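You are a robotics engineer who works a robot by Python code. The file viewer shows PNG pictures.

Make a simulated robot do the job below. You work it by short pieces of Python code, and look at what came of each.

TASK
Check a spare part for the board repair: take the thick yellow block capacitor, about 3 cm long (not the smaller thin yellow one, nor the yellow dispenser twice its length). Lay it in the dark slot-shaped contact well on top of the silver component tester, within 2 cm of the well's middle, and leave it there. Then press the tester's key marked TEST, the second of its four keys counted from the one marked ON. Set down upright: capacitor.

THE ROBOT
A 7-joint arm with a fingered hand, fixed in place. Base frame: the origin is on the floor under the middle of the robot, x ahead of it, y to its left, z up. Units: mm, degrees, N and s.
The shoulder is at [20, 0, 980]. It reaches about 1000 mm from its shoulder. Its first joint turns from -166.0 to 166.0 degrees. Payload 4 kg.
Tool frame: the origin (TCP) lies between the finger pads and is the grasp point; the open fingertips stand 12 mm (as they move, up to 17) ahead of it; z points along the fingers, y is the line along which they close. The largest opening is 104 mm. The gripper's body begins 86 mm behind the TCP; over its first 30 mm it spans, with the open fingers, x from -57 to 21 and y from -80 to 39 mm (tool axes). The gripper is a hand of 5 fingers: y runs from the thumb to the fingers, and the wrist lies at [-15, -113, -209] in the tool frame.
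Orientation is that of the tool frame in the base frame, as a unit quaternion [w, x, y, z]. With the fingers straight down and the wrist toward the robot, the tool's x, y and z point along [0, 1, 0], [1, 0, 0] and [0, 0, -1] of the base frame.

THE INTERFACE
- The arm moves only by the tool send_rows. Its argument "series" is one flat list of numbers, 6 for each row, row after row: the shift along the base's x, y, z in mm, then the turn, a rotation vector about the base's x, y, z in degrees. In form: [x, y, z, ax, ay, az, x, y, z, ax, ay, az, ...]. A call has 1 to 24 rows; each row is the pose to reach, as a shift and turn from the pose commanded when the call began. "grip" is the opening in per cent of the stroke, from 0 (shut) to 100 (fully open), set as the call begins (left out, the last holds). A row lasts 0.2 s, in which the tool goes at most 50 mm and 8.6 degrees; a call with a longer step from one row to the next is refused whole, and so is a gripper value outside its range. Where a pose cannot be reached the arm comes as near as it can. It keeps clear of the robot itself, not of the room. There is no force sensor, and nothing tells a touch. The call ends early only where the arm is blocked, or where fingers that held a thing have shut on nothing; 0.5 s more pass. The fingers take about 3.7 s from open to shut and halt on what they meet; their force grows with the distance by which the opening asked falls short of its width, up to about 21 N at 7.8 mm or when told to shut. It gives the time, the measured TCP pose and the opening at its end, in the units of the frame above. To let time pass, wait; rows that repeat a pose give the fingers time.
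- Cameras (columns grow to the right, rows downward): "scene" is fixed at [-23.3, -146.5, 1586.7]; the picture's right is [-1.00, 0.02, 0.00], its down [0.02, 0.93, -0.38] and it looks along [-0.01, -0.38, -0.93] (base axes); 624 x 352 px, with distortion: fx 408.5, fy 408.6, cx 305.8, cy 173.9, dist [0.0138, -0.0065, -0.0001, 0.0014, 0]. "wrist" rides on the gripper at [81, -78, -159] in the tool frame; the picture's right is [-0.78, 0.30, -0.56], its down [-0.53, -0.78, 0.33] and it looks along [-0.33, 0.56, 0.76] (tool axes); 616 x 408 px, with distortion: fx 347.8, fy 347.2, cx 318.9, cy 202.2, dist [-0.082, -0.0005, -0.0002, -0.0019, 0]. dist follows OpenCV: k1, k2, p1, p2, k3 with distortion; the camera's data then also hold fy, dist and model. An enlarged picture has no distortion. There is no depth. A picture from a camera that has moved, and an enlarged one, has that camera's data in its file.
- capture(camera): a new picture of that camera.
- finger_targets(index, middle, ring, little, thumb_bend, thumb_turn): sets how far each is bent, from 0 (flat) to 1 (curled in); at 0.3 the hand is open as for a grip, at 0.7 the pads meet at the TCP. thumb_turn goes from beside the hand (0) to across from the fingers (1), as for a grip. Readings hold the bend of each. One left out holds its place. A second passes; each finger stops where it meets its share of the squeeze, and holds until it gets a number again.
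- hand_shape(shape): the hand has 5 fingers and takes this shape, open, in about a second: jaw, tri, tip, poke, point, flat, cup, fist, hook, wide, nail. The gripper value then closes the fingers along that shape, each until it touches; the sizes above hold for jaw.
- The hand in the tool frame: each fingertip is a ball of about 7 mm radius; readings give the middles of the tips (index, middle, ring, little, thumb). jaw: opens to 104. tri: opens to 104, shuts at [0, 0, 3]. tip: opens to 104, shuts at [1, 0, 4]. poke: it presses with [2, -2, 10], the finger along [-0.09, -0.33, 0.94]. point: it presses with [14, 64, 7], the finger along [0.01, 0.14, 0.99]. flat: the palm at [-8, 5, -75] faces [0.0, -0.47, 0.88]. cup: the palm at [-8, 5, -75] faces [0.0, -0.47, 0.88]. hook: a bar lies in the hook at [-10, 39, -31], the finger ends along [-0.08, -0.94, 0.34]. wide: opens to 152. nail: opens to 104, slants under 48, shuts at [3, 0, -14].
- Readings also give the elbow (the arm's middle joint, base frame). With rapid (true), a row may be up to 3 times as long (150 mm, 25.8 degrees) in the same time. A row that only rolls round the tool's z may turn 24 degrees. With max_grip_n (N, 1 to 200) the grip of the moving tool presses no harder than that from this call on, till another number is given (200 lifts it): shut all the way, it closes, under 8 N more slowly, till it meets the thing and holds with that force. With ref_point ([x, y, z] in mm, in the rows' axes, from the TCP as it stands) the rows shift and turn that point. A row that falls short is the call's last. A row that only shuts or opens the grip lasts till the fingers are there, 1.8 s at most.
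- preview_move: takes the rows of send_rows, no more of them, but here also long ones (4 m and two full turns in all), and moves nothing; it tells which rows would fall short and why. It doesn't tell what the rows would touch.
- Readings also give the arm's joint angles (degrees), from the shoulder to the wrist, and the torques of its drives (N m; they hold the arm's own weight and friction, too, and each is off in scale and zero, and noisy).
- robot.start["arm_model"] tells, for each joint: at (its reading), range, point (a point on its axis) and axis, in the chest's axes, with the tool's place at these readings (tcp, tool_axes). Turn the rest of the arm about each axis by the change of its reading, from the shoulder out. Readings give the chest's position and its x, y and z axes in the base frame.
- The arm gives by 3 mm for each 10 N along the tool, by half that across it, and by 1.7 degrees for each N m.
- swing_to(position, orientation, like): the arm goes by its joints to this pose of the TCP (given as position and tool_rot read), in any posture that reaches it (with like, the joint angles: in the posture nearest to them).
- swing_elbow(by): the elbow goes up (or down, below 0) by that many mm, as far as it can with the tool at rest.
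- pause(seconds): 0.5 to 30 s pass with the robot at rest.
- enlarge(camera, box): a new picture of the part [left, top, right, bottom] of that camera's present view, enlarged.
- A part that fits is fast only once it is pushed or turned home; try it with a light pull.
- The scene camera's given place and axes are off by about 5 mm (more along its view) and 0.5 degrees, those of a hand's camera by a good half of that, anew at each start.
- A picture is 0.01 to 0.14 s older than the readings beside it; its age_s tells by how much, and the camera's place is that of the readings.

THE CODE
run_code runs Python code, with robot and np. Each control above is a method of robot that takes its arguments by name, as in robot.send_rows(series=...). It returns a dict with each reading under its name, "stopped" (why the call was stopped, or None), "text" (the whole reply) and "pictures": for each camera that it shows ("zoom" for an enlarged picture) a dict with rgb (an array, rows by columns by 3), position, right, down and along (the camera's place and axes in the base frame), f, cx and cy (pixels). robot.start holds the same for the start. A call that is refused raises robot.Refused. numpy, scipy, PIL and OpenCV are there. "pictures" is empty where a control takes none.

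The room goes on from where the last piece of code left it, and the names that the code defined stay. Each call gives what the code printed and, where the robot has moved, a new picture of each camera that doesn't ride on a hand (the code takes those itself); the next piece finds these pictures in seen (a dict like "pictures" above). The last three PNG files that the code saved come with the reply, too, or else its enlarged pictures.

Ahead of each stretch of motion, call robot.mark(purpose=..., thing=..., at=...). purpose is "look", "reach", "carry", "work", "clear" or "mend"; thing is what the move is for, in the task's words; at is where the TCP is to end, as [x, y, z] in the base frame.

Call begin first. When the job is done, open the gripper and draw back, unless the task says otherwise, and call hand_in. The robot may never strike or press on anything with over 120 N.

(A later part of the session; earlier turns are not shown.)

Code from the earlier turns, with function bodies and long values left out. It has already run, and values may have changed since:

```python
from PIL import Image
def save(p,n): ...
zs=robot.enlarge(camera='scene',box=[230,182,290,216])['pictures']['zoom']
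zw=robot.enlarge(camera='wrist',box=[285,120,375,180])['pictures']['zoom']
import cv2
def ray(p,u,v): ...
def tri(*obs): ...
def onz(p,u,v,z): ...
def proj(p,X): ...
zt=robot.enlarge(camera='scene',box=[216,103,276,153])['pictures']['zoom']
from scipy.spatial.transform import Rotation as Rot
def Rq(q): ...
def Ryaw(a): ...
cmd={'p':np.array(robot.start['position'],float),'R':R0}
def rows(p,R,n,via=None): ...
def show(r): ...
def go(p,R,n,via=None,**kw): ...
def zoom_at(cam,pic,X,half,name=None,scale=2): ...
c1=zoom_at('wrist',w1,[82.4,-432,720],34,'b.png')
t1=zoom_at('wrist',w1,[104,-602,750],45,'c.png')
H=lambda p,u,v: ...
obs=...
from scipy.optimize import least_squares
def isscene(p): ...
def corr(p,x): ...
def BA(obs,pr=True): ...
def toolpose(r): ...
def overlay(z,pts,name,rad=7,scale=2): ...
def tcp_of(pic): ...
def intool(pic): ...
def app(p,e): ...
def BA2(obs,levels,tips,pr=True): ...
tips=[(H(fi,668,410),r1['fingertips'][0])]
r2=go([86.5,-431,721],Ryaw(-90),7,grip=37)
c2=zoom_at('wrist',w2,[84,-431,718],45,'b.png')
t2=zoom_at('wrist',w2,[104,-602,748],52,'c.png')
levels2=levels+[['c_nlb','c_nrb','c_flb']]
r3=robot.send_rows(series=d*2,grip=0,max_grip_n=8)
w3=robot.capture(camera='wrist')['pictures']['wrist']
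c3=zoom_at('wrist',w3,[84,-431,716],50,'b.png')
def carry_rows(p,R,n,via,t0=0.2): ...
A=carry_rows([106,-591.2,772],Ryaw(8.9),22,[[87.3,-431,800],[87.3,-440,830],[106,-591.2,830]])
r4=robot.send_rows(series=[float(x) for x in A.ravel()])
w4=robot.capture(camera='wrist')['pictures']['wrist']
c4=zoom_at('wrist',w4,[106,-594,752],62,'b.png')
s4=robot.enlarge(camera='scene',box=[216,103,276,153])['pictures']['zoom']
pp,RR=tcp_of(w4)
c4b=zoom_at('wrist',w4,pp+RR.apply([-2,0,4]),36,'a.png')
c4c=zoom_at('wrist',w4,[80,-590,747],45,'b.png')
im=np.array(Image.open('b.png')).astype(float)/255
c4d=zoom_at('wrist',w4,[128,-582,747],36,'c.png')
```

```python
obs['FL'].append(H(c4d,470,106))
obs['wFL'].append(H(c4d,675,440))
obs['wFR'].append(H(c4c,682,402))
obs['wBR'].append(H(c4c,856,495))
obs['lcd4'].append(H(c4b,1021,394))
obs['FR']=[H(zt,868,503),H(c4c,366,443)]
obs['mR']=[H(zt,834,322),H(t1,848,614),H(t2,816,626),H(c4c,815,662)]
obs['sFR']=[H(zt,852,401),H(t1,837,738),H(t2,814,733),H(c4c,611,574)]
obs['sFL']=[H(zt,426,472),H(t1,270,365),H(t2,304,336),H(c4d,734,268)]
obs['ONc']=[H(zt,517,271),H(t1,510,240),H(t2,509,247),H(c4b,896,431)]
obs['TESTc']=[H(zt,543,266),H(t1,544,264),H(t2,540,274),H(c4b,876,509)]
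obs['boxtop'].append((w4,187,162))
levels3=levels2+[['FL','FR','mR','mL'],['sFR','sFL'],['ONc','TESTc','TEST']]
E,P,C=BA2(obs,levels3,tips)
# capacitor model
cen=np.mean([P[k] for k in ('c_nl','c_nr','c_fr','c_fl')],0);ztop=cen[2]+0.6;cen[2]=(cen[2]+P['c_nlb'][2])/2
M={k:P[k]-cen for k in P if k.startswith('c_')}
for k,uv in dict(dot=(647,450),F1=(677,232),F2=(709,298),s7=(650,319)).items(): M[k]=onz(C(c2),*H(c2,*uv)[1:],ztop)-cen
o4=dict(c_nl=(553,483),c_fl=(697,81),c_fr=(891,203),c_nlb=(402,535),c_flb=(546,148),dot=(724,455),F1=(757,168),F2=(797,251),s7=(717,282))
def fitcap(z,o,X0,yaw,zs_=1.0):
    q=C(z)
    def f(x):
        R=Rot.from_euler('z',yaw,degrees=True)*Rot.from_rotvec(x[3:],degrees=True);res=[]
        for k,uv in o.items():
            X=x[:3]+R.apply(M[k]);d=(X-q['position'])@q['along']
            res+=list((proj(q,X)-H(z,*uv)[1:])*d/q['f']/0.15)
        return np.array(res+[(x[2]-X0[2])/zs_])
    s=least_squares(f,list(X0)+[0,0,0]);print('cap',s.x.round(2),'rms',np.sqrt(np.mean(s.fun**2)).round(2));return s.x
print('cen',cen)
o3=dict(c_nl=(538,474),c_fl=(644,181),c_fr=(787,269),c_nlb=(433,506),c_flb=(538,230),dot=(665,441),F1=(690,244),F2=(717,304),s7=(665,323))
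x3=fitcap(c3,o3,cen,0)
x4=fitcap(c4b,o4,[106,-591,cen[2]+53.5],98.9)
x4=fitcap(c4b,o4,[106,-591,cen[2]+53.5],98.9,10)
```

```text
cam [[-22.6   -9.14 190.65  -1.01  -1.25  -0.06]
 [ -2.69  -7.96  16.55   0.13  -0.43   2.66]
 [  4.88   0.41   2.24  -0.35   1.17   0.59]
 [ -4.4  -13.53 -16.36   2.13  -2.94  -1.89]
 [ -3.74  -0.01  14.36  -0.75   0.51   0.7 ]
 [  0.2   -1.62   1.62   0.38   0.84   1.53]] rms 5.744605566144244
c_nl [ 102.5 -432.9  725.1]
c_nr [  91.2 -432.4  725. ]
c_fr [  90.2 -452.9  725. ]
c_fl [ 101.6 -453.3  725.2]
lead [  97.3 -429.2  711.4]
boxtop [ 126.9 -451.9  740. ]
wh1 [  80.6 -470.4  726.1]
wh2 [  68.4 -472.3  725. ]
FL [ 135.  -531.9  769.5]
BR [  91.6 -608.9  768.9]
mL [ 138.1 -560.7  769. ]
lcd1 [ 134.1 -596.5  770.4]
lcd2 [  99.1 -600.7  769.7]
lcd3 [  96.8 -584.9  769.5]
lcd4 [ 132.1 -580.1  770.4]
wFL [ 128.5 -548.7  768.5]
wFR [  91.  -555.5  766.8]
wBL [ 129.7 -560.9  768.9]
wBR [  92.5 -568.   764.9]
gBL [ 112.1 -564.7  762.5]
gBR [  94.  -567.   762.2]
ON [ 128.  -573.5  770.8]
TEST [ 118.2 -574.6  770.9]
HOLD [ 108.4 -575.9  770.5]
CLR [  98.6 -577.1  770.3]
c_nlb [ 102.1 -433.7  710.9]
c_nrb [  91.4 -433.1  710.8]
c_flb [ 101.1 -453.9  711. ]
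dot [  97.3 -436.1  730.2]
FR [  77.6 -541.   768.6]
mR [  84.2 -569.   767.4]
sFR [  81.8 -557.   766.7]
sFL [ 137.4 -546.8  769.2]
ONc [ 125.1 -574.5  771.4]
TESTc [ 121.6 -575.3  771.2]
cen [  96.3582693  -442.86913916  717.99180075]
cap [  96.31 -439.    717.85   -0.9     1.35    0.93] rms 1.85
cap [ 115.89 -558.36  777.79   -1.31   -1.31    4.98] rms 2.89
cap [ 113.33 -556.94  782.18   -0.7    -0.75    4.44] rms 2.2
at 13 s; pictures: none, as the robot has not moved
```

```python
obs['boxtop'].pop()
E,P,C=BA2(obs,levels3,tips)
print(proj(C(w4),P['boxtop']))
for k in obs:
    e=[np.linalg.norm(proj(C(p),P[k])-[u,v])*((P[k]-p['position'])@p['along'])/p['f'] for p,u,v in obs[k]]
    if max(e)>0.45: print(k,np.round(e,2))
cen=np.mean([P[k] for k in ('c_nl','c_nr','c_fr','c_fl')],0);ztop=cen[2]+0.6;cen[2]=(cen[2]+P['c_nlb'][2])/2
M={k:P[k]-cen for k in P if k.startswith('c_')}
for k,uv in dict(dot=(647,450),F1=(677,232),F2=(709,298),s7=(650,319)).items(): M[k]=onz(C(c2),*H(c2,*uv)[1:],ztop)-cen
print('cen',cen)
x3=fitcap(c3,o3,cen,0)
x4=fitcap(c4b,o4,[106,-591,cen[2]+53.5],98.9)
x4=fitcap(c4b,o4,[106,-591,cen[2]+53.5],98.9,10)
```

```text
cam [[-2.58 -1.01  4.59 -0.27  0.    0.3 ]
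 [-4.54  0.91 -1.35  0.1   0.27 -0.02]
 [-0.34  0.63  0.05 -0.16 -0.1   0.03]
 [-0.42 -0.32  0.57  0.02 -0.05 -0.04]
 [ 0.32 -0.3   0.01  0.11  0.15 -0.04]
 [ 0.29 -0.22 -0.7   0.1   0.15  0.04]] rms 0.6119924104476973
c_nl [  92.4 -420.9  718. ]
c_nr [  79.3 -420.8  718.1]
c_fr [  79.2 -444.2  718.1]
c_fl [  92.4 -444.3  718.1]
lead [  85.9 -416.6  703.4]
boxtop [ 115.3 -432.7  740.5]
wh1 [  64.8 -471.2  709.7]
wh2 [  49.4 -474.1  708.1]
FL [ 134.5 -561.9  745.5]
BR [  81.4 -661.4  745.1]
mL [ 140.1 -595.5  745.4]
lcd1 [ 136.4 -644.2  745.5]
lcd2 [  90.8 -651.1  745.3]
lcd3 [  87.2 -630.2  745.5]
lcd4 [ 132.8 -623.1  745.6]
wFL [ 126.8 -582.3  745.2]
wFR [  80.  -589.8  745. ]
wBL [ 129.2 -596.2  745.3]
wBR [  82.3 -604.2  744.4]
gBL [ 106.5 -600.   739.4]
gBR [  83.2 -603.8  739.3]
ON [ 127.6 -612.8  747.8]
TEST [ 114.9 -614.9  747.8]
HOLD [ 102.2 -616.7  747.8]
CLR [  89.5 -618.7  747.7]
c_nlb [  92.2 -421.2  703.1]
c_nrb [  79.3 -421.2  703. ]
c_flb [  92.3 -444.1  703.1]
dot [  85.6 -426.4  720.3]
FR [  65.9 -572.8  745.4]
mR [  72.1 -606.7  745.5]
sFR [  68.7 -591.3  745.2]
sFL [ 138.  -580.3  745.4]
ONc [ 123.7 -615.4  747.8]
TESTc [ 119.2 -616.3  747.7]
[86.55089867 85.88169969]
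lead [0.56 0.12 0.17 0.27]
BR [0.56 0.35 0.47]
FR [0.48 0.46]
mR [0.92 0.65 0.81 0.62]
sFR [0.26 0.19 0.62 0.22]
cen [  85.83998015 -432.52031928  710.57641618]
cap [  85.63 -432.19  710.34   -0.62    0.78    0.08] rms 0.44
cap [ 108.06 -593.08  762.69   -0.52    0.57   -0.11] rms 1.31
cap [ 108.63 -593.47  761.75   -0.67    0.47    0.02] rms 1.25
at 13 s; pictures: none, as the robot has not moved
```

```python
a=np.radians(9.05);U=np.array([np.cos(a),np.sin(a),0]);N=np.array([np.sin(a),-np.cos(a),0]);Z=np.array([0,0,1.])
robot.mark(purpose='carry',thing='thick yellow block capacitor into the contact well',at=[103,-591.5,756.5])
r5=go(cmd['p']-3.2*U-0.2*N-8.5*Z,cmd['R'],4)
w5=robot.capture(camera='wrist')['pictures']['wrist']
pp,RR=tcp_of(w5);print(pp)
c5=zoom_at('wrist',w5,pp+RR.apply([0,-4,12]),62,'a.png')
c5b=zoom_at('wrist',w5,pp+RR.apply([-2,0,4]),36,'b.png')
```

```text
stopped None
time_s 13.8
position [101.9, -590.9, 763.9]
tool_rot [0.0, 0.652, 0.758, 0.001]
finger_gap 22.9
bend [0.62, 1.0, 1.0, 1.0, 0.62, 1.0]
fingertips [[0.1, 16.7, 2.2], [-7.8, -2.7, -59.1], [-25.5, -4.7, -65.7], [-36.8, -5.5, -70.5], [0.3, -16.2, 3.2]]
joint angles [81.3, 57.5, -20.0, 69.5, 55.3, 75.5, -127.5]
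joint torques [1.72, -25.67, -1.54, -6.69, 0.66, 0.41, -0.09]
[ 102.36246461 -592.18474183  763.65885192]
at 14 s; pictures: scene, a.png, b.png
```

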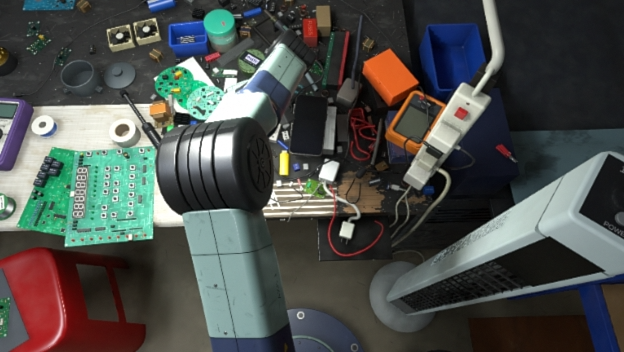

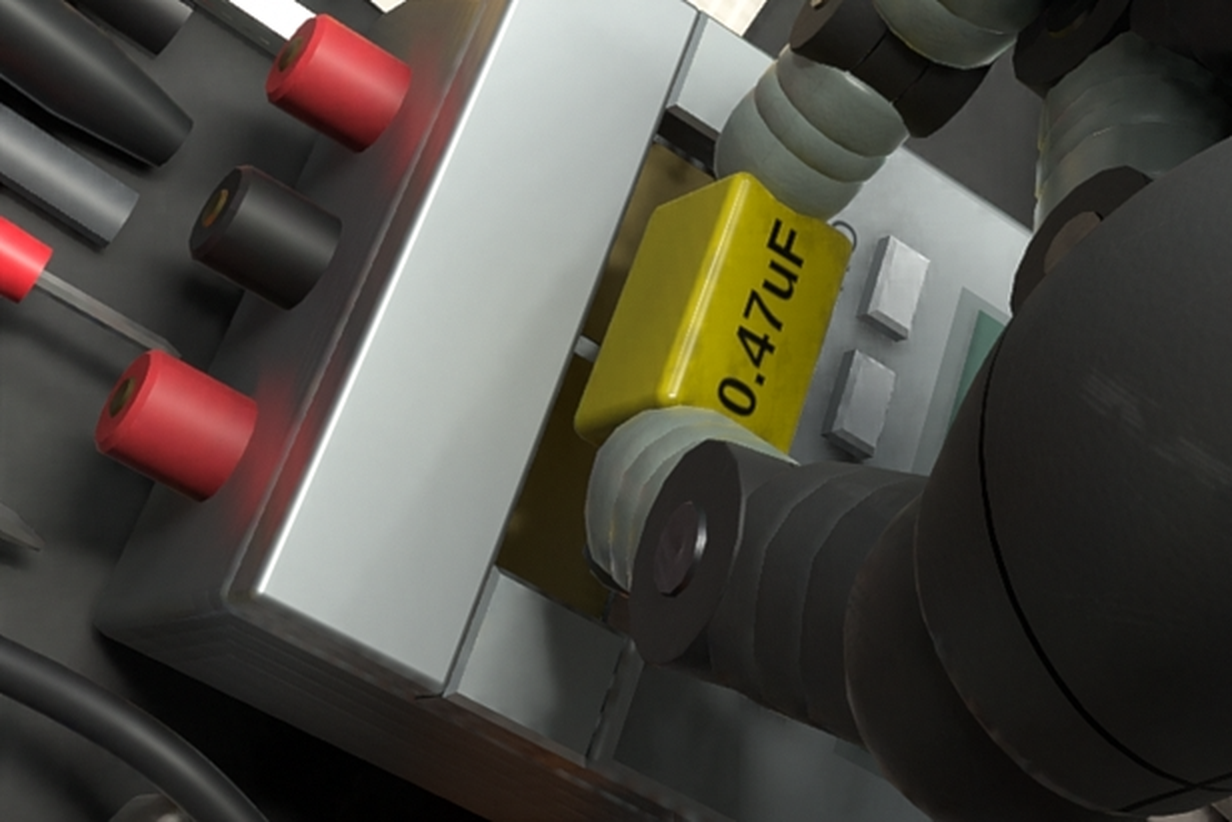

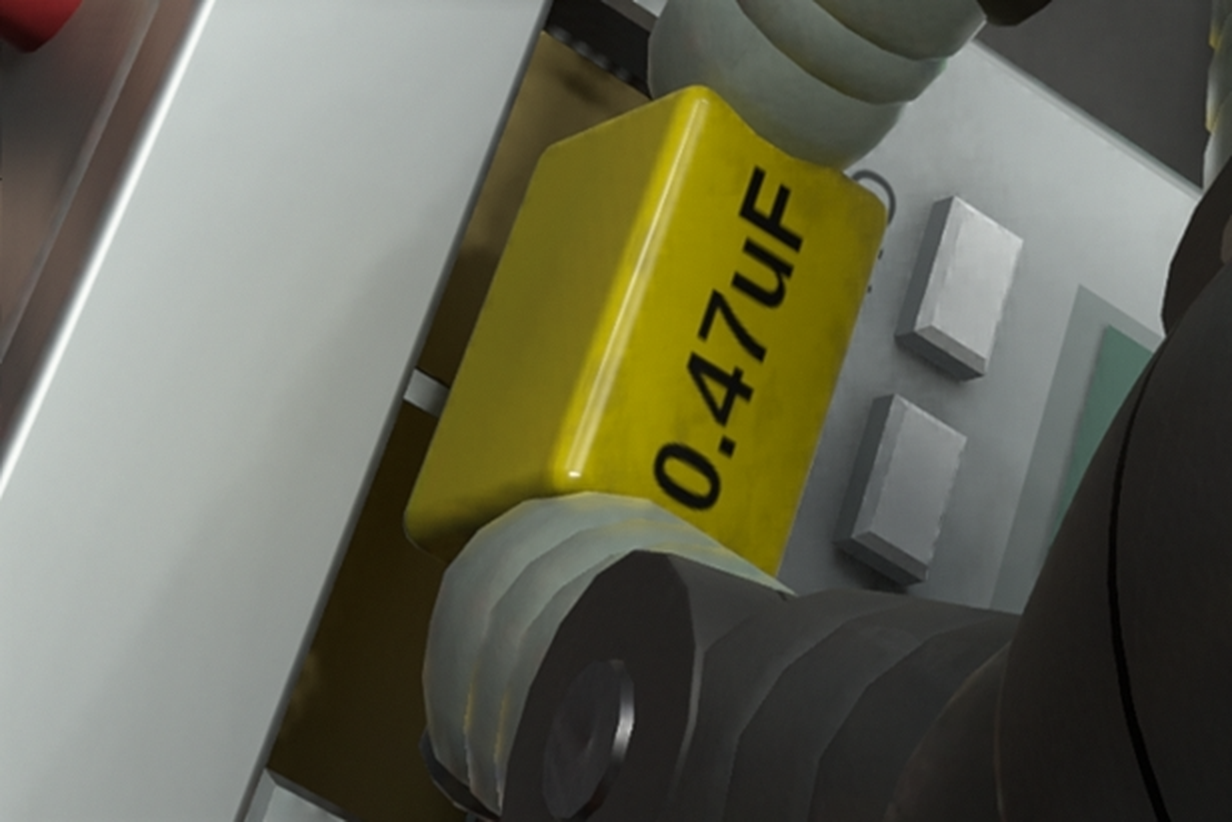

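```python
for k,o in dict(wFL=H(c5,665,109),wFR=H(c5,495,566),FR=H(c5,260,592),sFR=H(c5,443,695),sFL=H(c5,700,12),lcd4=H(c5b,1108,324),ONc=H(c5b,984,358),TESTc=H(c5b,966,437),ON=H(c5b,972,282),TEST=H(c5b,914,483)).items(): obs[k].append(o)
obs.pop('mR');levels3=levels2+[['FL','FR','mL'],['sFR','sFL'],['ONc','TESTc','TEST']]
E,P,C=BA2(obs,levels3,tips,pr=False);print(E.round(2).reshape(-1,6))
for k in ('wFL','wFR','sFL','sFR','wBL','wBR','gBL','gBR','mL','TEST','ON'): print(k,P[k].round(1),round(P[k]@U,2),round(P[k]@N,2))
cen=np.mean([P[k] for k in ('c_nl','c_nr','c_fr','c_fl')],0);ztop=cen[2]+0.6;cen[2]=(cen[2]+P['c_nlb'][2])/2
M={k:P[k]-cen for k in P if k.startswith('c_')}
for k,uv in dict(dot=(647,450),F1=(677,232),F2=(709,298),s7=(650,319)).items(): M[k]=onz(C(c2),*H(c2,*uv)[1:],ztop)-cen
print({k:v.round(2) for k,v in M.items()})
for zs_ in (0.2,1,10):
    x5=fitcap(c5b,o4,[103,-591,cen[2]+45],98.9,zs_);print(x5[:3]@U,x5[:3]@N)
for uv in ((543,27),(414,370),(266,768)):
    X=onz(C(c5b),*H(c5b,*uv)[1:],P['FL'][2]-.3);print(X@U,X@N)
```

```text
[[-2.03 -0.99  4.78 -0.28 -0.03  0.32]
 [-4.66  0.82 -1.33  0.07  0.3  -0.08]
 [-0.39  0.59  0.05 -0.15 -0.11  0.03]
 [ 0.38 -0.18 -0.14  0.01  0.05 -0.01]
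 [-0.57 -0.21  0.46  0.01 -0.06 -0.  ]
 [ 0.2  -0.28  0.1   0.11  0.14 -0.06]
 [ 0.22 -0.15 -0.55  0.09  0.15  0.01]]
wFL [ 126.8 -582.5  744.7] 33.6 595.15
wFR [  80.  -589.9  744.6] -13.82 595.17
sFL [ 138.1 -580.4  745. ] 45.05 594.88
sFR [  68.7 -591.5  744.8] -25.24 594.9
wBL [ 129.3 -596.3  744.9] 33.85 609.24
wBR [  82.3 -604.3  744. ] -13.82 609.76
gBL [ 106.5 -600.1  739. ] 10.81 609.39
gBR [  83.2 -603.8  738.9] -12.82 609.4
mL [ 140.1 -595.6  745. ] 44.71 610.26
TEST [ 114.9 -614.9  747.3] 16.77 625.33
ON [ 127.6 -612.9  747.4] 29.65 625.31
{'c_nl': array([ 6.57, 11.66,  7.43]), 'c_nr': array([-6.54, 11.75,  7.52]), 'c_fr': array([ -6.62, -11.67,   7.55]), 'c_fl': array([  6.6 , -11.73,   7.53]), 'c_nlb': array([ 6.34, 11.3 , -7.51]), 'c_nrb': array([-6.57, 11.34, -7.52]), 'c_flb': array([  6.49, -11.57,  -7.49]), 'dot': array([-1.14,  5.33,  8.07]), 'F1': array([ 1.86, -8.77,  8.07]), 'F2': array([-1.84, -5.97,  8.07]), 's7': array([ 1.66, -2.47,  8.07])}
cap [ 104.8  -593.5   755.49   -0.56    0.56   -0.21] rms 1.24
10.142616665841045 602.6017699158855
cap [ 105.04 -593.67  755.1    -0.62    0.52   -0.16] rms 1.23
10.348842168237592 602.8019634548199
cap [ 105.21 -593.79  754.81   -0.67    0.49   -0.12] rms 1.22
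10.501361470862923 602.950025144092
30.144361178848417 595.2516169563247
8.491682279230957 595.1443953630653
-13.784986755417602 595.140306264122
at 14 s; pictures: none, as the robot has not moved
```

```python
r6=go(cmd['p']-0.3*N-7.9*Z,cmd['R'],5)
w6=robot.capture(camera='wrist')['pictures']['wrist']
pp,RR=tcp_of(w6);print(pp)
c6=zoom_at('wrist',w6,pp+RR.apply([0,-4,12]),62,'a.png')
c6b=zoom_at('wrist',w6,pp+RR.apply([-2,0,4]),36,'b.png')
```

```text
stopped None
time_s 15.0
position [101.3, -590.4, 757.3]
tool_rot [0.0, 0.652, 0.758, 0.001]
finger_gap 23.0
bend [0.62, 1.0, 1.0, 1.0, 0.62, 1.0]
fingertips [[0.1, 16.7, 2.2], [-7.8, -2.7, -59.1], [-25.5, -4.7, -65.7], [-36.8, -5.5, -70.5], [0.3, -16.2, 3.2]]
joint angles [81.4, 58.0, -19.8, 69.8, 55.4, 74.9, -128.0]
joint torques [1.53, -23.72, -1.27, -6.72, 0.34, 0.23, -0.13]
[ 102.29540066 -589.78162142  757.23075812]
at 15 s; pictures: scene, a.png, b.png
```

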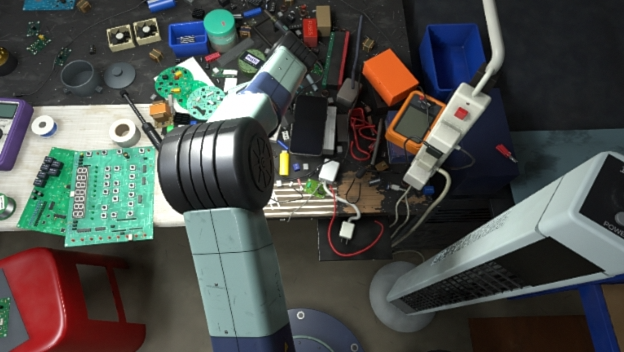

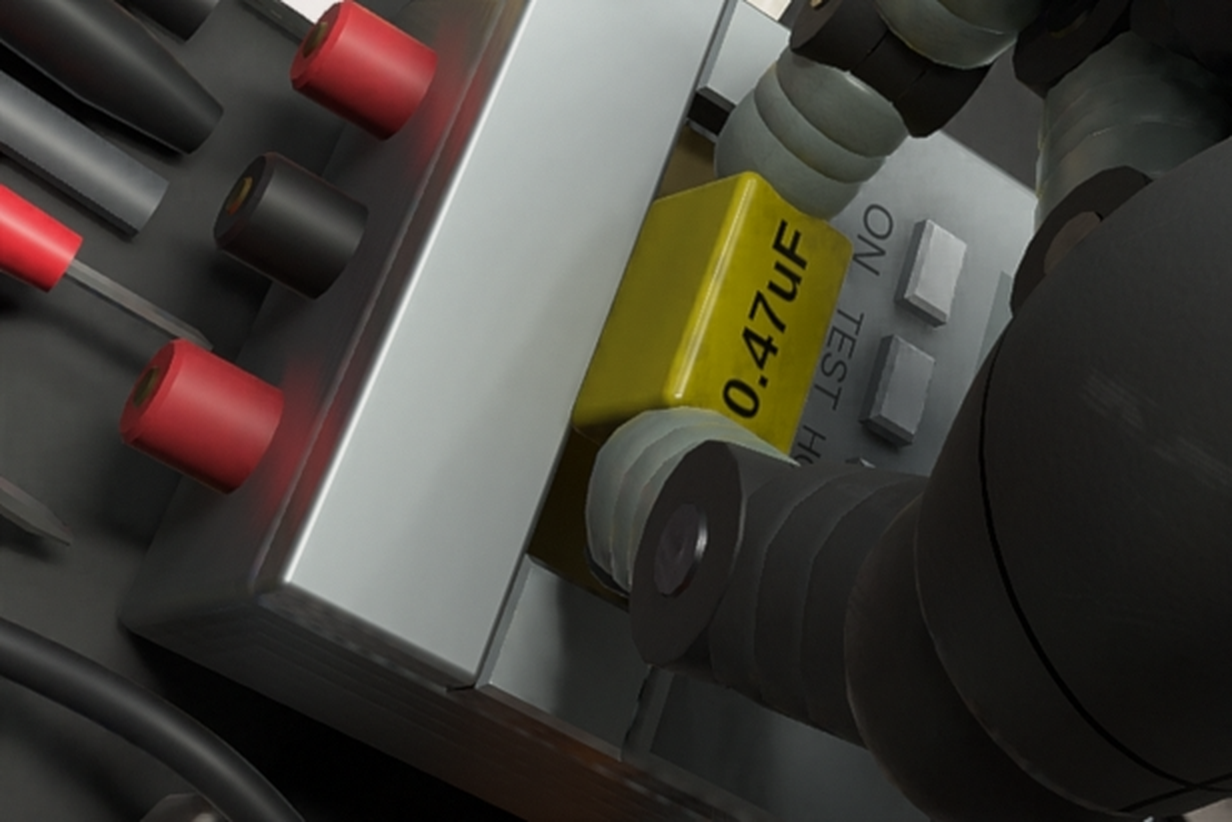

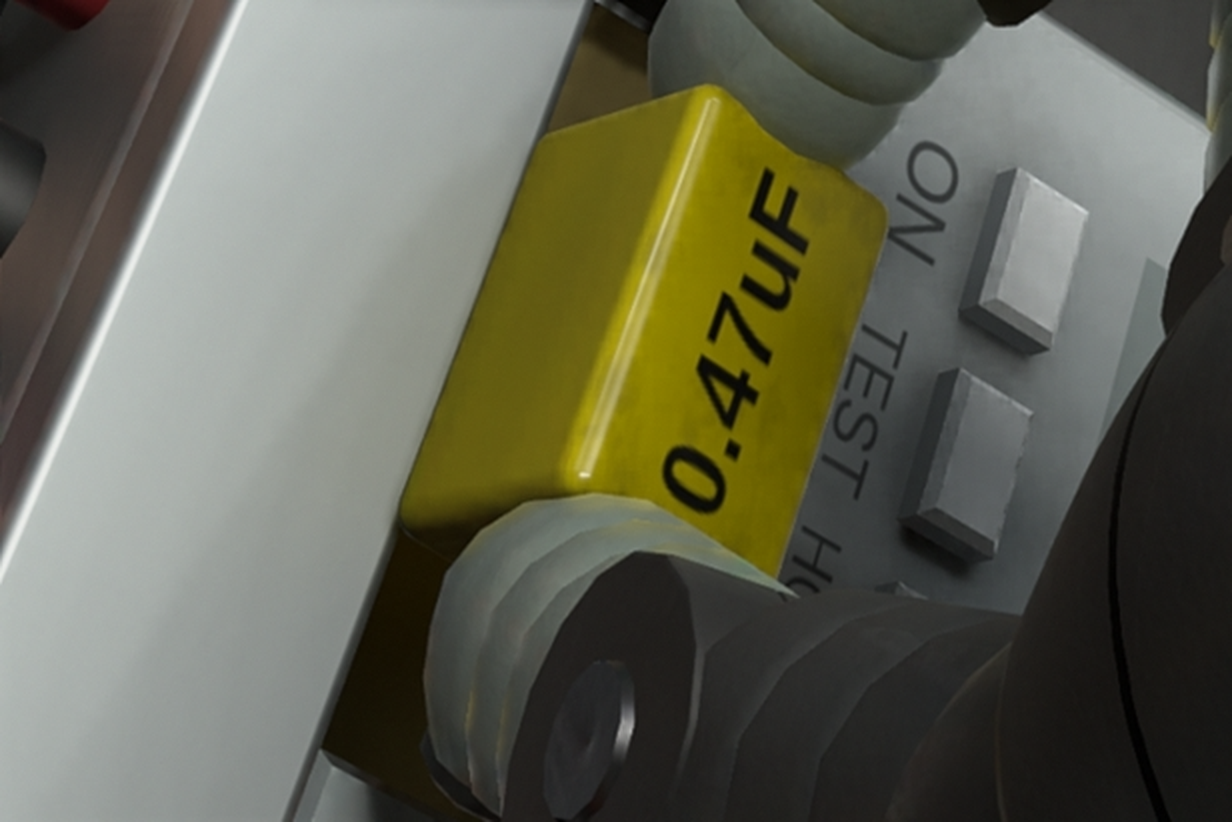

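```python
o6=dict(wFL=H(c6,692,93),wFR=H(c6,526,554),FR=H(c6,287,582),sFR=H(c6,475,686),ONc=H(c6b,1053,331),TESTc=H(c6b,1034,412),ON=H(c6b,1039,254),TEST=H(c6b,983,459))
for k,o in o6.items(): obs[k].append(o)
obs['ONa']=[H(c5b,953,196),H(c6b,1018,167),H(c4b,873,272)]
obs['ONb']=[H(c5b,1023,240),H(c6b,1089,212),H(c4b,936,313),H(t1,442,191),H(t2,447,195)]
obs['ONd']=[H(c5b,895,338),H(c6b,960,313)]
obs['TESTd']=[H(c5b,835,543),H(c6b,899,519)]
obs['tipd']=[H(c5,42,549),H(c6,69,543),H(c4,22,609)]
obs['redp']=[H(c5,51,248),H(c6,82,239),H(c4,31,312)]
E,P,C=BA2(obs,levels3,tips,pr=False)
for p_ in (w4,w5,w6):
    q=C(p_);pp,RR=tcp_of(app(q,-E[6:12]));print(round(pp@U,2),round(pp@N,2),round(pp[2],2),(RR*Ryaw(9.05).inv()).as_rotvec(degrees=True).round(2))
for k in ('wFL','wFR','wBR','gBL','TEST'): print(k,P[k].round(1),round(P[k]@U,2),round(P[k]@N,2))
o6c=dict(c_nl=(563,485),c_fl=(708,79),c_fr=(892,203),c_nlb=(397,524),c_flb=(541,138),dot=(731,458),F1=(765,169),F2=(803,253),s7=(725,283))
x5=fitcap(c5b,o4,[103,-591,755.1],98.9,1);print(x5[:3]@U,x5[:3]@N)
x6=fitcap(c6b,o6c,[103,-591,748.5],98.9,1);print(x6[:3]@U,x6[:3]@N)
c6c=zoom_at('wrist',w6,x6[:3]-12*U-7*N-7*Z,30,'a.png')
im=np.array(Image.open('a.png')).astype(float)/255;Image.fromarray((im**0.55*255).astype('uint8')).save('a.png')
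```

```text
11.42 600.48 770.89 [ 0.02  0.15 -0.28]
8.36 600.52 763.77 [-0.02  0.07 -0.4 ]
8.03 600.31 758.17 [-0.15  0.   -0.54]
wFL [ 126.4 -581.7  744.8] 33.34 594.36
wFR [  79.8 -589.1  744.7] -13.85 594.37
wBR [  82.1 -603.5  744.1] -13.86 608.94
gBL [ 106.3 -599.3  739.2] 10.69 608.56
TEST [ 114.6 -614.   747.5] 16.64 624.4
cap [ 105.22 -593.28  754.5    -0.62    0.45   -0.12] rms 1.24
10.588992229715071 602.448276985071
cap [ 105.11 -593.04  748.73   -1.07   -3.35    0.1 ] rms 1.22
10.517396590941074 602.1941596646051
at 15 s; pictures: a.png
```

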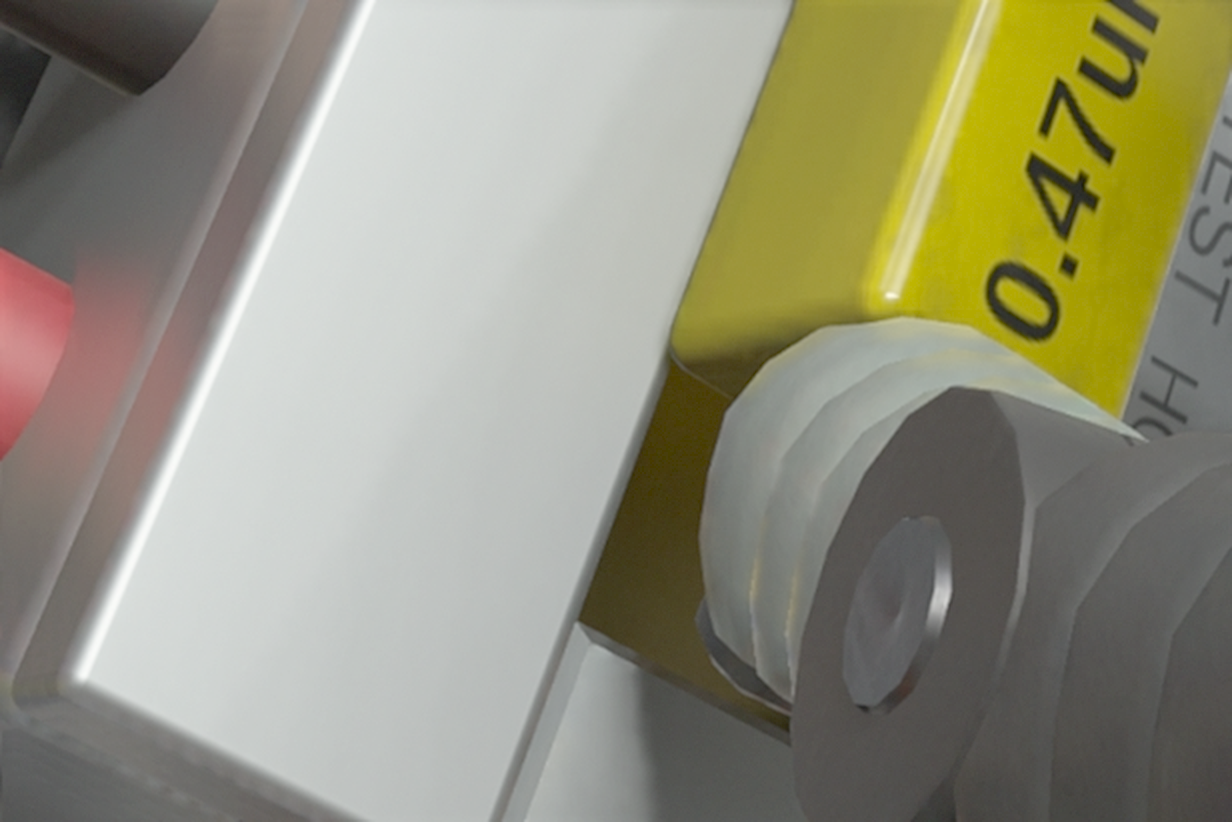

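```python
def gam(n,g=0.6):
    im=np.array(Image.open(n)).astype(float)/255;Image.fromarray((im**g*255).astype('uint8')).save(n)
Xa=onz(c6b,*H(c6b,402,520)[1:],744);Xb=onz(c6b,*H(c6b,541,138)[1:],744)
e1=zoom_at('wrist',w6,Xa,10,'a.png');gam('a.png')
e2=zoom_at('wrist',w6,Xb,10,'b.png');gam('b.png')
print(robot.start['arm_model']['at'])
def fk(q):
    m=robot.start['arm_model'];p=np.array(m['tcp'],float);R=Rot.identity()
    for i in reversed(range(7)):
        r=Rot.from_rotvec(np.array(m['axis'][i])*(q[i]-m['at'][i]),degrees=True);o=np.array(m['point'][i]);p=o+r.apply(p-o);R=r*R
    return p+[0,0,980]
for r in (r2,r3,r4,r5,r6):
    X=fk(r['joint angles']);print(X.round(1),round(X@N,1))
```

```text
[125.43, 27.3, -4.46, 93.44, 29.65, 85.96, -139.05]
[  84.9 -430.8  720.4] 438.7
[  85.6 -430.1  718.1] 438.2
[ 105.  -591.3  771.1] 600.4
[ 102.3 -592.   764.3] 600.7
[ 101.7 -590.6  757. ] 599.2
at 15 s; pictures: a.png, b.png
```

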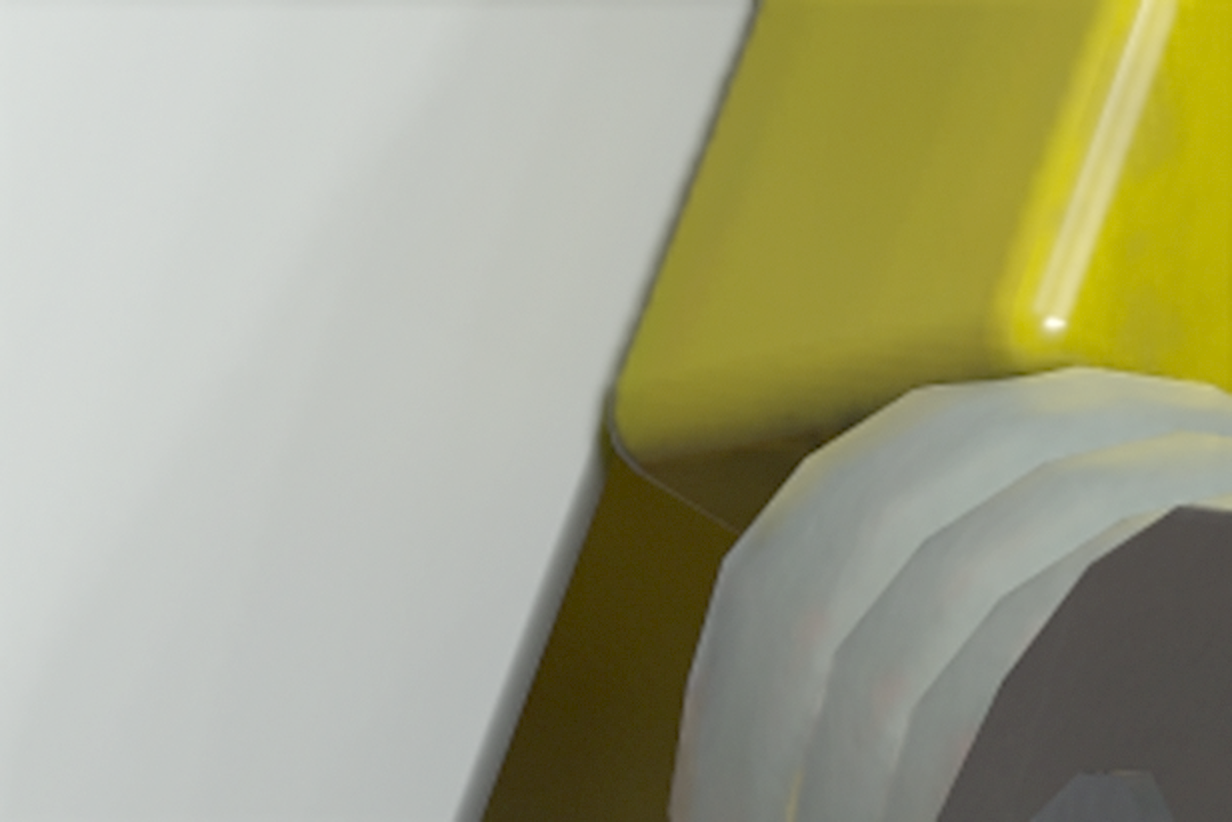

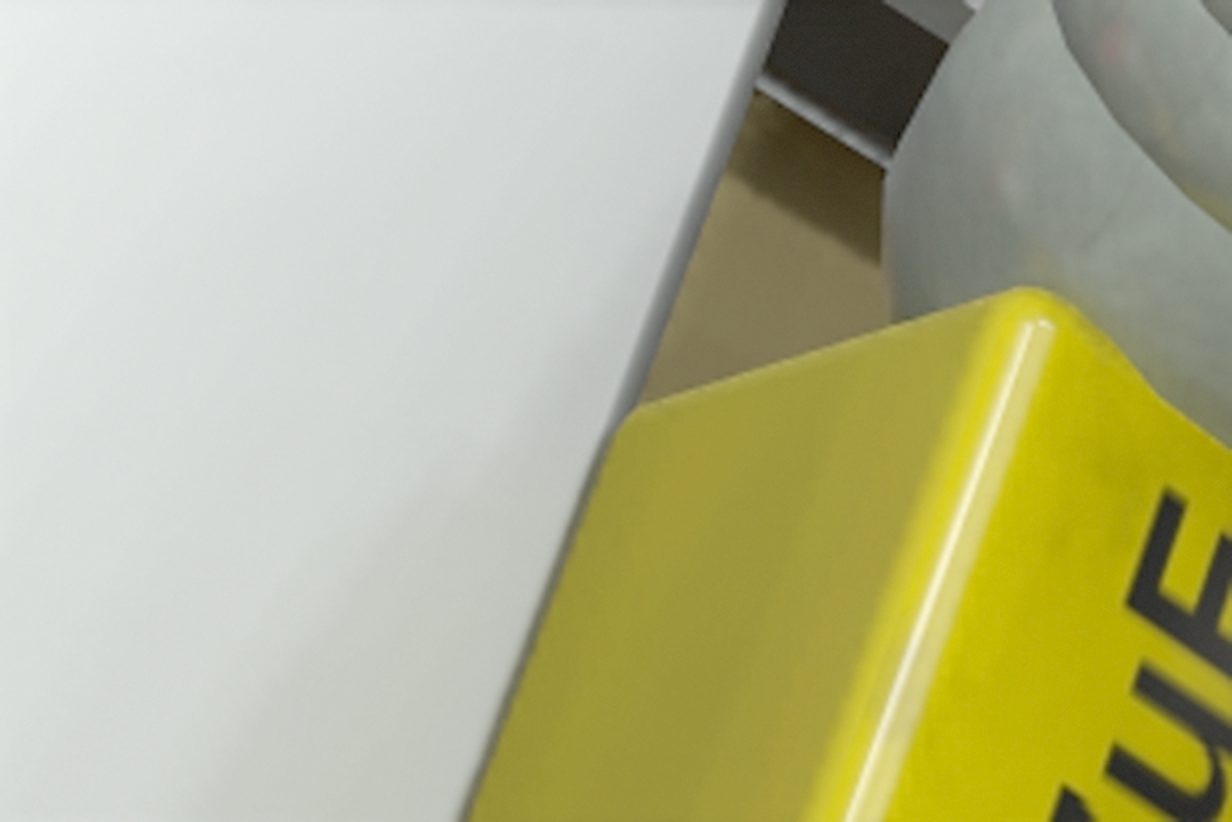

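```python
def rect(z,o,ex,ey,wmm,hmm,s=20):
    xs=(np.arange(int(wmm*s))-wmm*s/2)/s;ys=(np.arange(int(hmm*s))-hmm*s/2)/s
    G=np.array(o)+xs[None,:,None]*np.array(ex)+ys[:,None,None]*np.array(ey)
    q=C(z);r=G-q['position'];d=r@q['along']
    mx=(q['cx']+q['f']*(r@q['right'])/d).astype('f4');my=(q['cy']+q['f']*(r@q['down'])/d).astype('f4')
    return cv2.remap(z['rgb'],mx,my,cv2.INTER_CUBIC),mx,my
ctop=np.mean([P[k] for k in ('c_nl','c_nr','c_fr','c_fl')],0)+[0,0,1.5]
ref,_,_=rect(c2,ctop,[0,-1,0],[-1,0,0],30,20)
g=lambda im:cv2.GaussianBlur(im[...,0].astype('f4'),(0,0),2)
tm=g(ref)[130:270,90:510]
loc=[(100,160),(500,160),(100,240),(500,240)];ims=[];lab={}
for nm,z,o,ex,ey in [('zs',zs,ctop,[0,-1,0],[-1,0,0]),('zw',zw,ctop,[0,-1,0],[-1,0,0]),('c1',c1,ctop,[0,-1,0],[-1,0,0]),('c2',c2,ctop,[0,-1,0],[-1,0,0]),('c5',c5b,x5[:3]+[0,0,9],U,-N),('c6',c6b,x6[:3]+[0,0,9],U,-N)]:
    im,mx,my=rect(z,o,ex,ey,30,20);ims.append(im)
    _,sc,_,ml=cv2.minMaxLoc(cv2.matchTemplate(g(im),tm,cv2.TM_CCOEFF_NORMED))
    W=np.array([[1,0,ml[0]],[0,1,ml[1]]],'f4');cc,W=cv2.findTransformECC(tm,g(im),W,cv2.MOTION_AFFINE)
    print(nm,round(cc,3),W.round(3).tolist());lab[nm]=[]
    for (x,y) in loc:
        xx,yy=W@[x-90,y-130,1];lab[nm].append((z,float(cv2.getRectSubPix(mx,(1,1),(xx,yy))[0,0]),float(cv2.getRectSubPix(my,(1,1),(xx,yy))[0,0])))
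Image.fromarray(np.vstack([np.hstack(ims[:3]),np.hstack(ims[3:])])).save('a.png')
ob2={k:v for k,v in obs.items() if not k.startswith('c_') and k!='dot'}
for i in range(4): ob2['L%d'%i]=[lab[n][i] for n in ('zs','zw','c1','c2')]
lv=[L for L in levels3 if not L[0].startswith('c_')]+[['L0','L1','L2','L3']]
E2,P2,C2=BA2(ob2,lv,tips,pr=False)
for k in ('L0','L1','L2','L3','lead','FL','FR','wFL','wFR','wBL','wBR','gBL','TEST'): print(k,P2[k].round(2),round(P2[k]@N,2))
Lw=np.linalg.norm(P2['L0']+P2['L2']-P2['L1']-P2['L3'])/2
for n in ('c5','c6'):
  for zz in (756,758,760,762,764,766):
    X=[]
    for z,u,v in lab[n]:
        o,d=ray(C2(z),u,v);X.append(o+d*(zz-o[2])/d[2])
    print(n,zz,round(np.linalg.norm(X[0]+X[2]-X[1]-X[3])/2/Lw,4),round(np.mean(X,0)@N,2))
```

```text
zs 0.964 [[0.9950000047683716, 0.004000000189989805, 102.33100128173828], [-0.008999999612569809, 1.0069999694824219, 138.86599731445312]]
zw 0.966 [[1.00600004196167, -0.003000000026077032, 91.21800231933594], [-0.004000000189989805, 1.0160000324249268, 160.7969970703125]]
c1 0.978 [[0.9990000128746033, 0.0010000000474974513, 94.3030014038086], [-0.0010000000474974513, 1.00600004196167, 132.9810028076172]]
c2 1.0 [[1.0, -0.0, 90.00499725341797], [-0.0, 1.0, 130.0030059814453]]
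c5 0.576 [[1.003999948501587, 0.023000000044703484, 87.59200286865234], [-0.03099999949336052, 1.003000020980835, 160.78599548339844]]
c6 0.587 [[1.0099999904632568, 0.06400000303983688, 82.25299835205078], [-0.035999998450279236, 0.9639999866485596, 152.5260009765625]]
L0 [  87.15 -422.57  718.87] 431.02
L1 [  87.23 -442.63  718.89] 450.84
L2 [  83.11 -422.58  718.86] 430.39
L3 [  83.19 -442.64  718.88] 450.22
lead [  85.63 -416.13  703.68] 424.42
FL [ 134.17 -561.41  744.95] 575.53
FR [  65.83 -572.43  744.91] 575.66
wFL [ 126.43 -581.86  744.56] 594.51
wFR [  79.77 -589.33  744.47] 594.54
wBL [ 128.97 -595.68  744.83] 608.55
wBR [  82.06 -603.75  743.88] 609.14
gBL [ 106.28 -599.49  738.95] 608.74
TEST [ 114.67 -614.22  747.3 ] 624.61
c5 756 1.0493 605.36
c5 758 1.0366 604.28
c5 760 1.0238 603.19
c5 762 1.0111 602.1
c5 764 0.9983 601.02
c5 766 0.9856 599.93
c6 756 1.0188 602.59
c6 758 1.006 601.49
c6 760 0.9931 600.39
c6 762 0.9803 599.29
c6 764 0.9675 598.18
c6 766 0.9547 597.08
at 15 s; pictures: a.png
```

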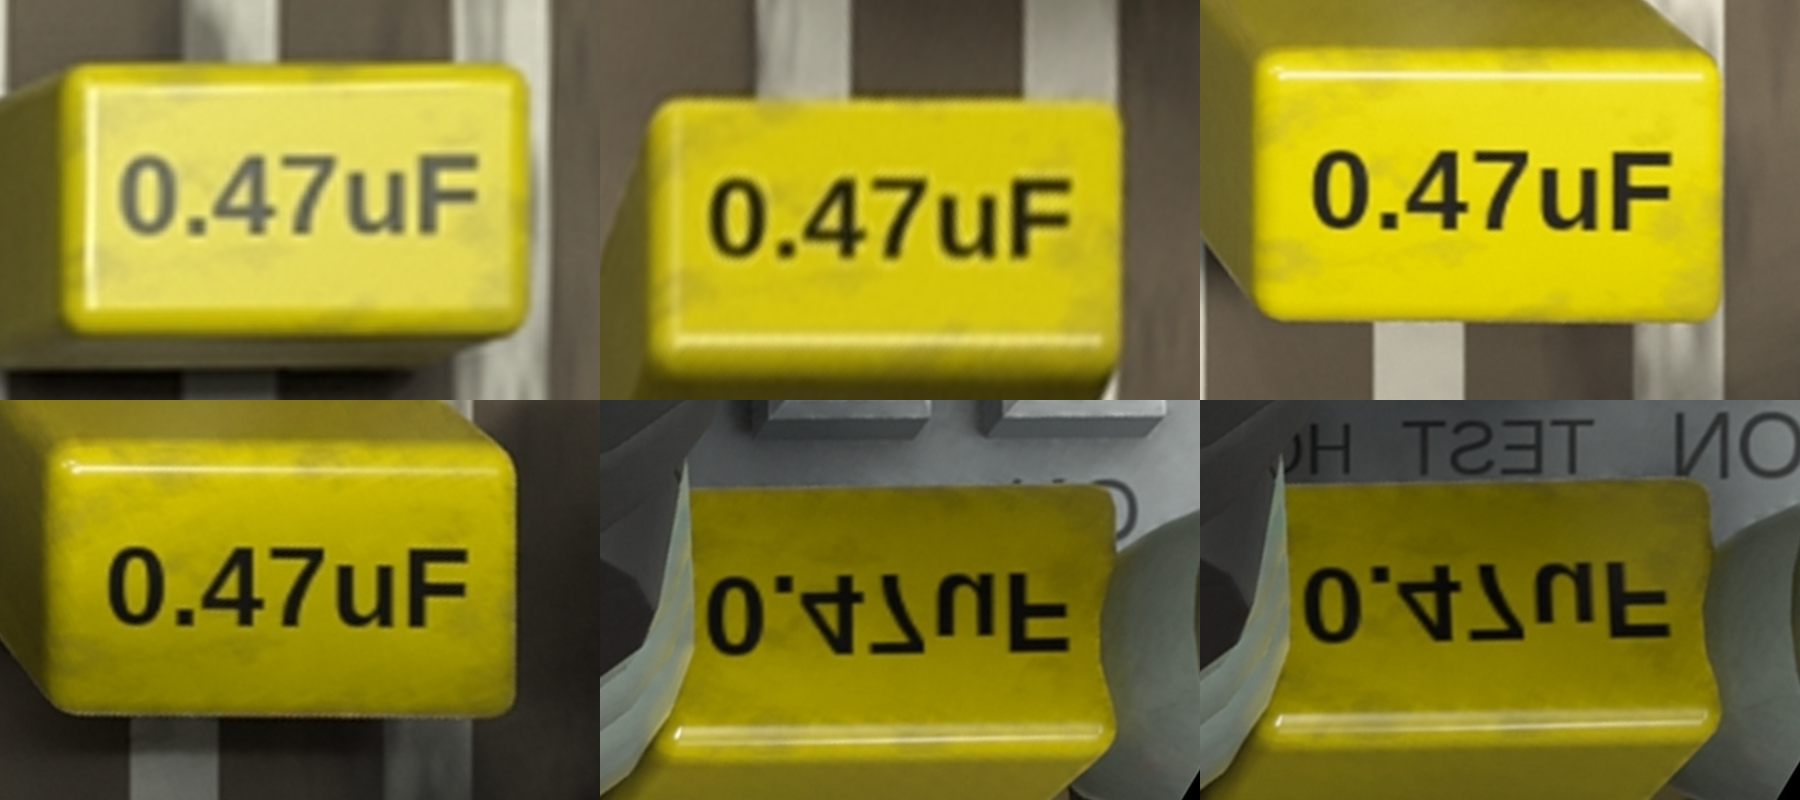

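```python
ims=[]
for nm,z,o,ex,ey in [('c3',c3,ctop,[0,-1,0],[-1,0,0]),('c5',c5b,x5[:3]+[0,0,9],U,N),('c6',c6b,x6[:3]+[0,0,9],U,N)]:
    im,mx,my=rect(z,o,ex,ey,30,20);ims.append(im)
    _,sc,_,ml=cv2.minMaxLoc(cv2.matchTemplate(g(im),tm,cv2.TM_CCOEFF_NORMED))
    W=np.array([[1,0,ml[0]+10],[0,1,ml[1]]],'f4');cc,W=cv2.findTransformECC(tm[:,10:-25],g(im),W,cv2.MOTION_AFFINE)
    print(nm,round(cc,3),W.round(3));lab[nm]=[]
    for (x,y) in loc:
        xx,yy=W@[x-100,y-130,1];lab[nm].append((z,float(cv2.getRectSubPix(mx,(1,1),(xx,yy))[0,0]),float(cv2.getRectSubPix(my,(1,1),(xx,yy))[0,0])))
Image.fromarray(np.hstack(ims)).save('a.png')
for n,zl_ in (('c3',(717,719,721)),('c5',(762,764,766)),('c6',(756,758,760))):
  for zz in zl_:
    X=[]
    for z,u,v in lab[n]:
        o,d=ray(C2(z),u,v);X.append(o+d*(zz-o[2])/d[2])
    print(n,zz,round(np.linalg.norm(X[0]+X[2]-X[1]-X[3])/2/Lw,4),round(np.mean(X,0)@N,2))
# the slot seen from above, rectified at rim height
wc=10*U+602*N+744.9*Z
Image.fromarray(np.vstack([np.hstack([rect(z,wc,U,N,76,34,10)[0] for z in zz]) for zz in ((zt,t1),(t2,c4),(c5,c6))])).save('b.png')
```

```text
c3 0.992 [[  0.997   0.002  97.619]
 [ -0.004   0.994 132.213]]
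c5 0.989 [[  1.007  -0.005  98.903]
 [  0.006   1.005 128.162]]
c6 0.992 [[  1.014  -0.044  97.955]
 [  0.012   0.965 141.03 ]]
c3 717 1.0106 441.19
c3 719 0.998 440.32
c3 721 0.9854 439.46
c5 762 1.0135 603.32
c5 764 1.0008 602.22
c5 766 0.988 601.12
c6 756 1.0223 603.77
c6 758 1.0095 602.65
c6 760 0.9966 601.54
at 15 s; pictures: a.png, b.png
```

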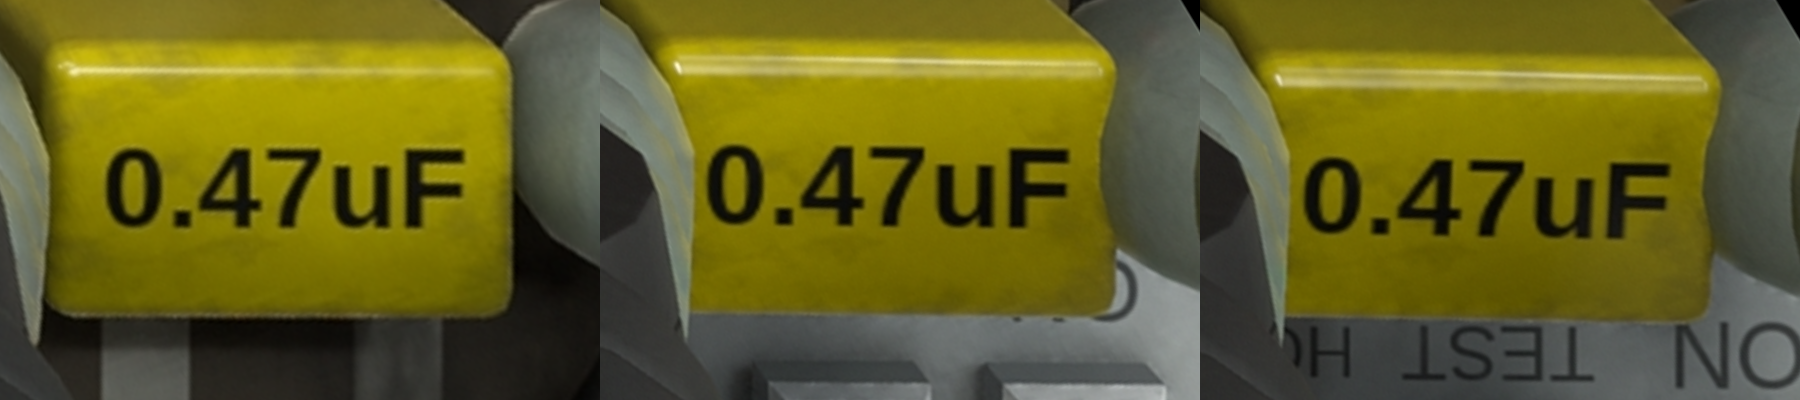

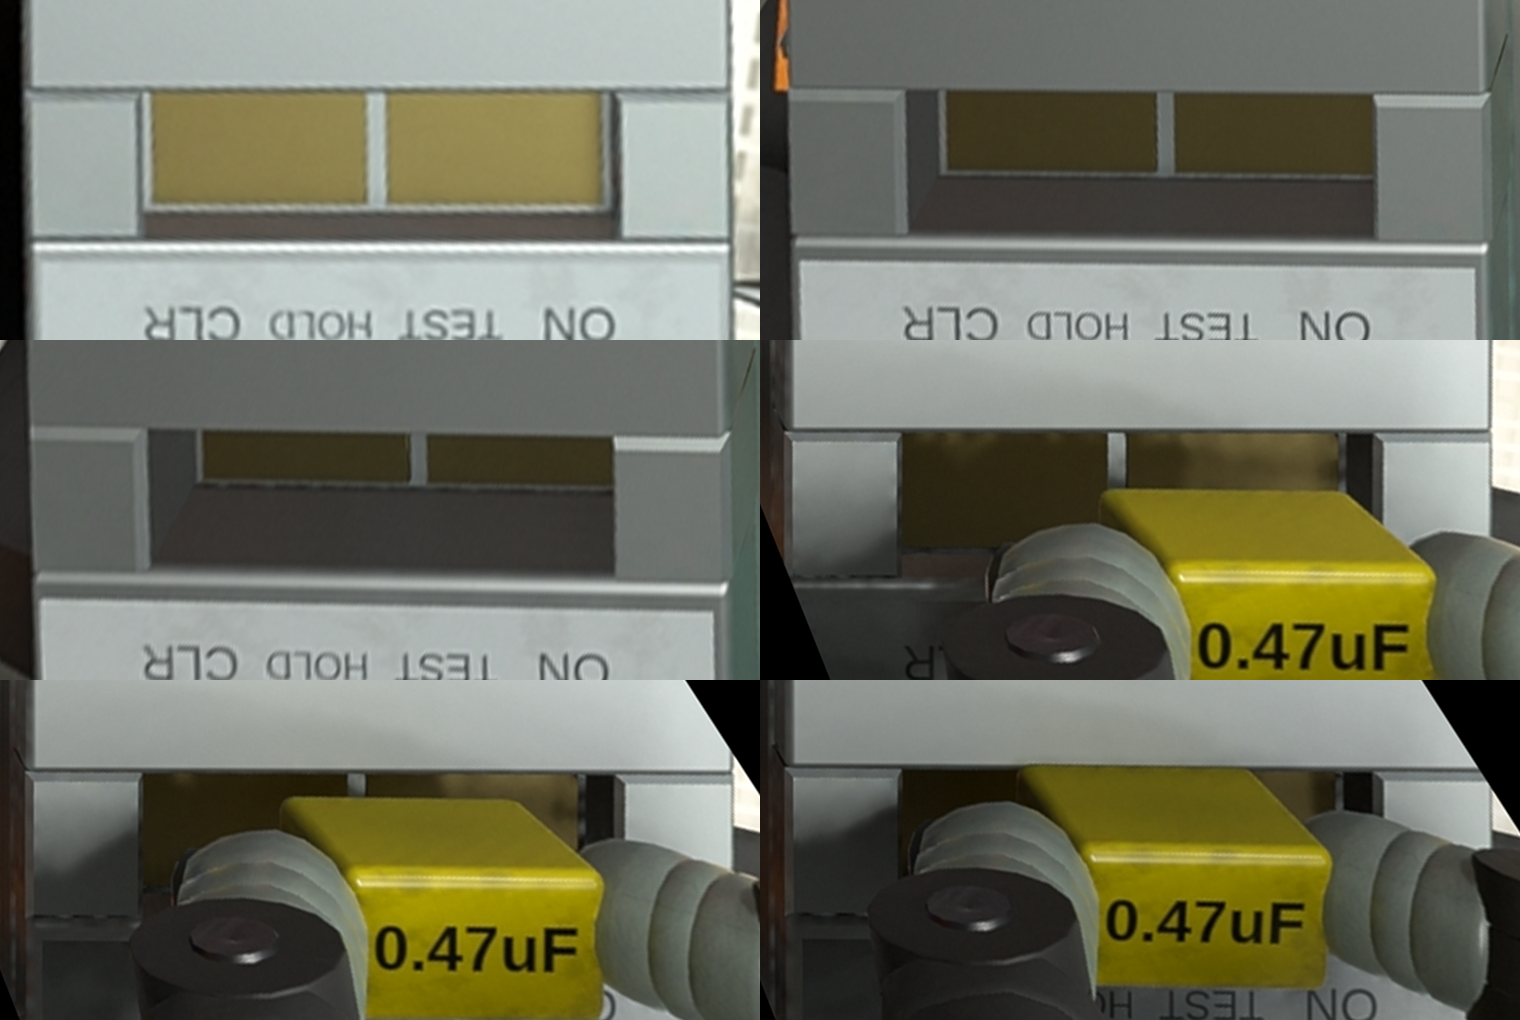

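```python
robot.mark(purpose='mend',thing='capacitor caught on the rim of the contact well',at=[103,-593,751.5])
d1=2.6*Z+0.4*N;d2=2.8*Z+1.7*N
r7=robot.send_rows(series=[*map(float,d1),0,0,0,*map(float,d2),0,0,0]);cmd['p']=cmd['p']+d2;show(r7)
w7=robot.capture(camera='wrist')['pictures']['wrist']
pp,RR=tcp_of(w7);print(pp,cmd['p'],fk(r7['joint angles']))
c7=zoom_at('wrist',w7,pp+RR.apply([0,-4,12]),62,'a.png')
c7b=zoom_at('wrist',w7,pp+RR.apply([-2,0,4]),36,'b.png')
```

```text
stopped None
time_s 15.8
position [101.7, -593.4, 757.5]
tool_rot [0.0, 0.652, 0.758, 0.001]
finger_gap 23.0
bend [0.62, 1.0, 1.0, 1.0, 0.62, 1.0]
fingertips [[0.1, 16.7, 2.2], [-7.8, -2.7, -59.1], [-25.5, -4.7, -65.7], [-36.8, -5.5, -70.5], [0.3, -16.2, 3.2]]
joint angles [81.5, 58.2, -19.8, 69.1, 55.3, 75.2, -127.6]
joint torques [1.2, -25.46, -1.98, -7.31, 0.47, 0.38, -0.07]
[ 102.60507931 -592.49546013  759.38456966] [ 103.02859095 -592.88840998  758.4       ] [ 101.47872647 -593.27815669  758.38698794]
at 16 s; pictures: scene, a.png, b.png
```

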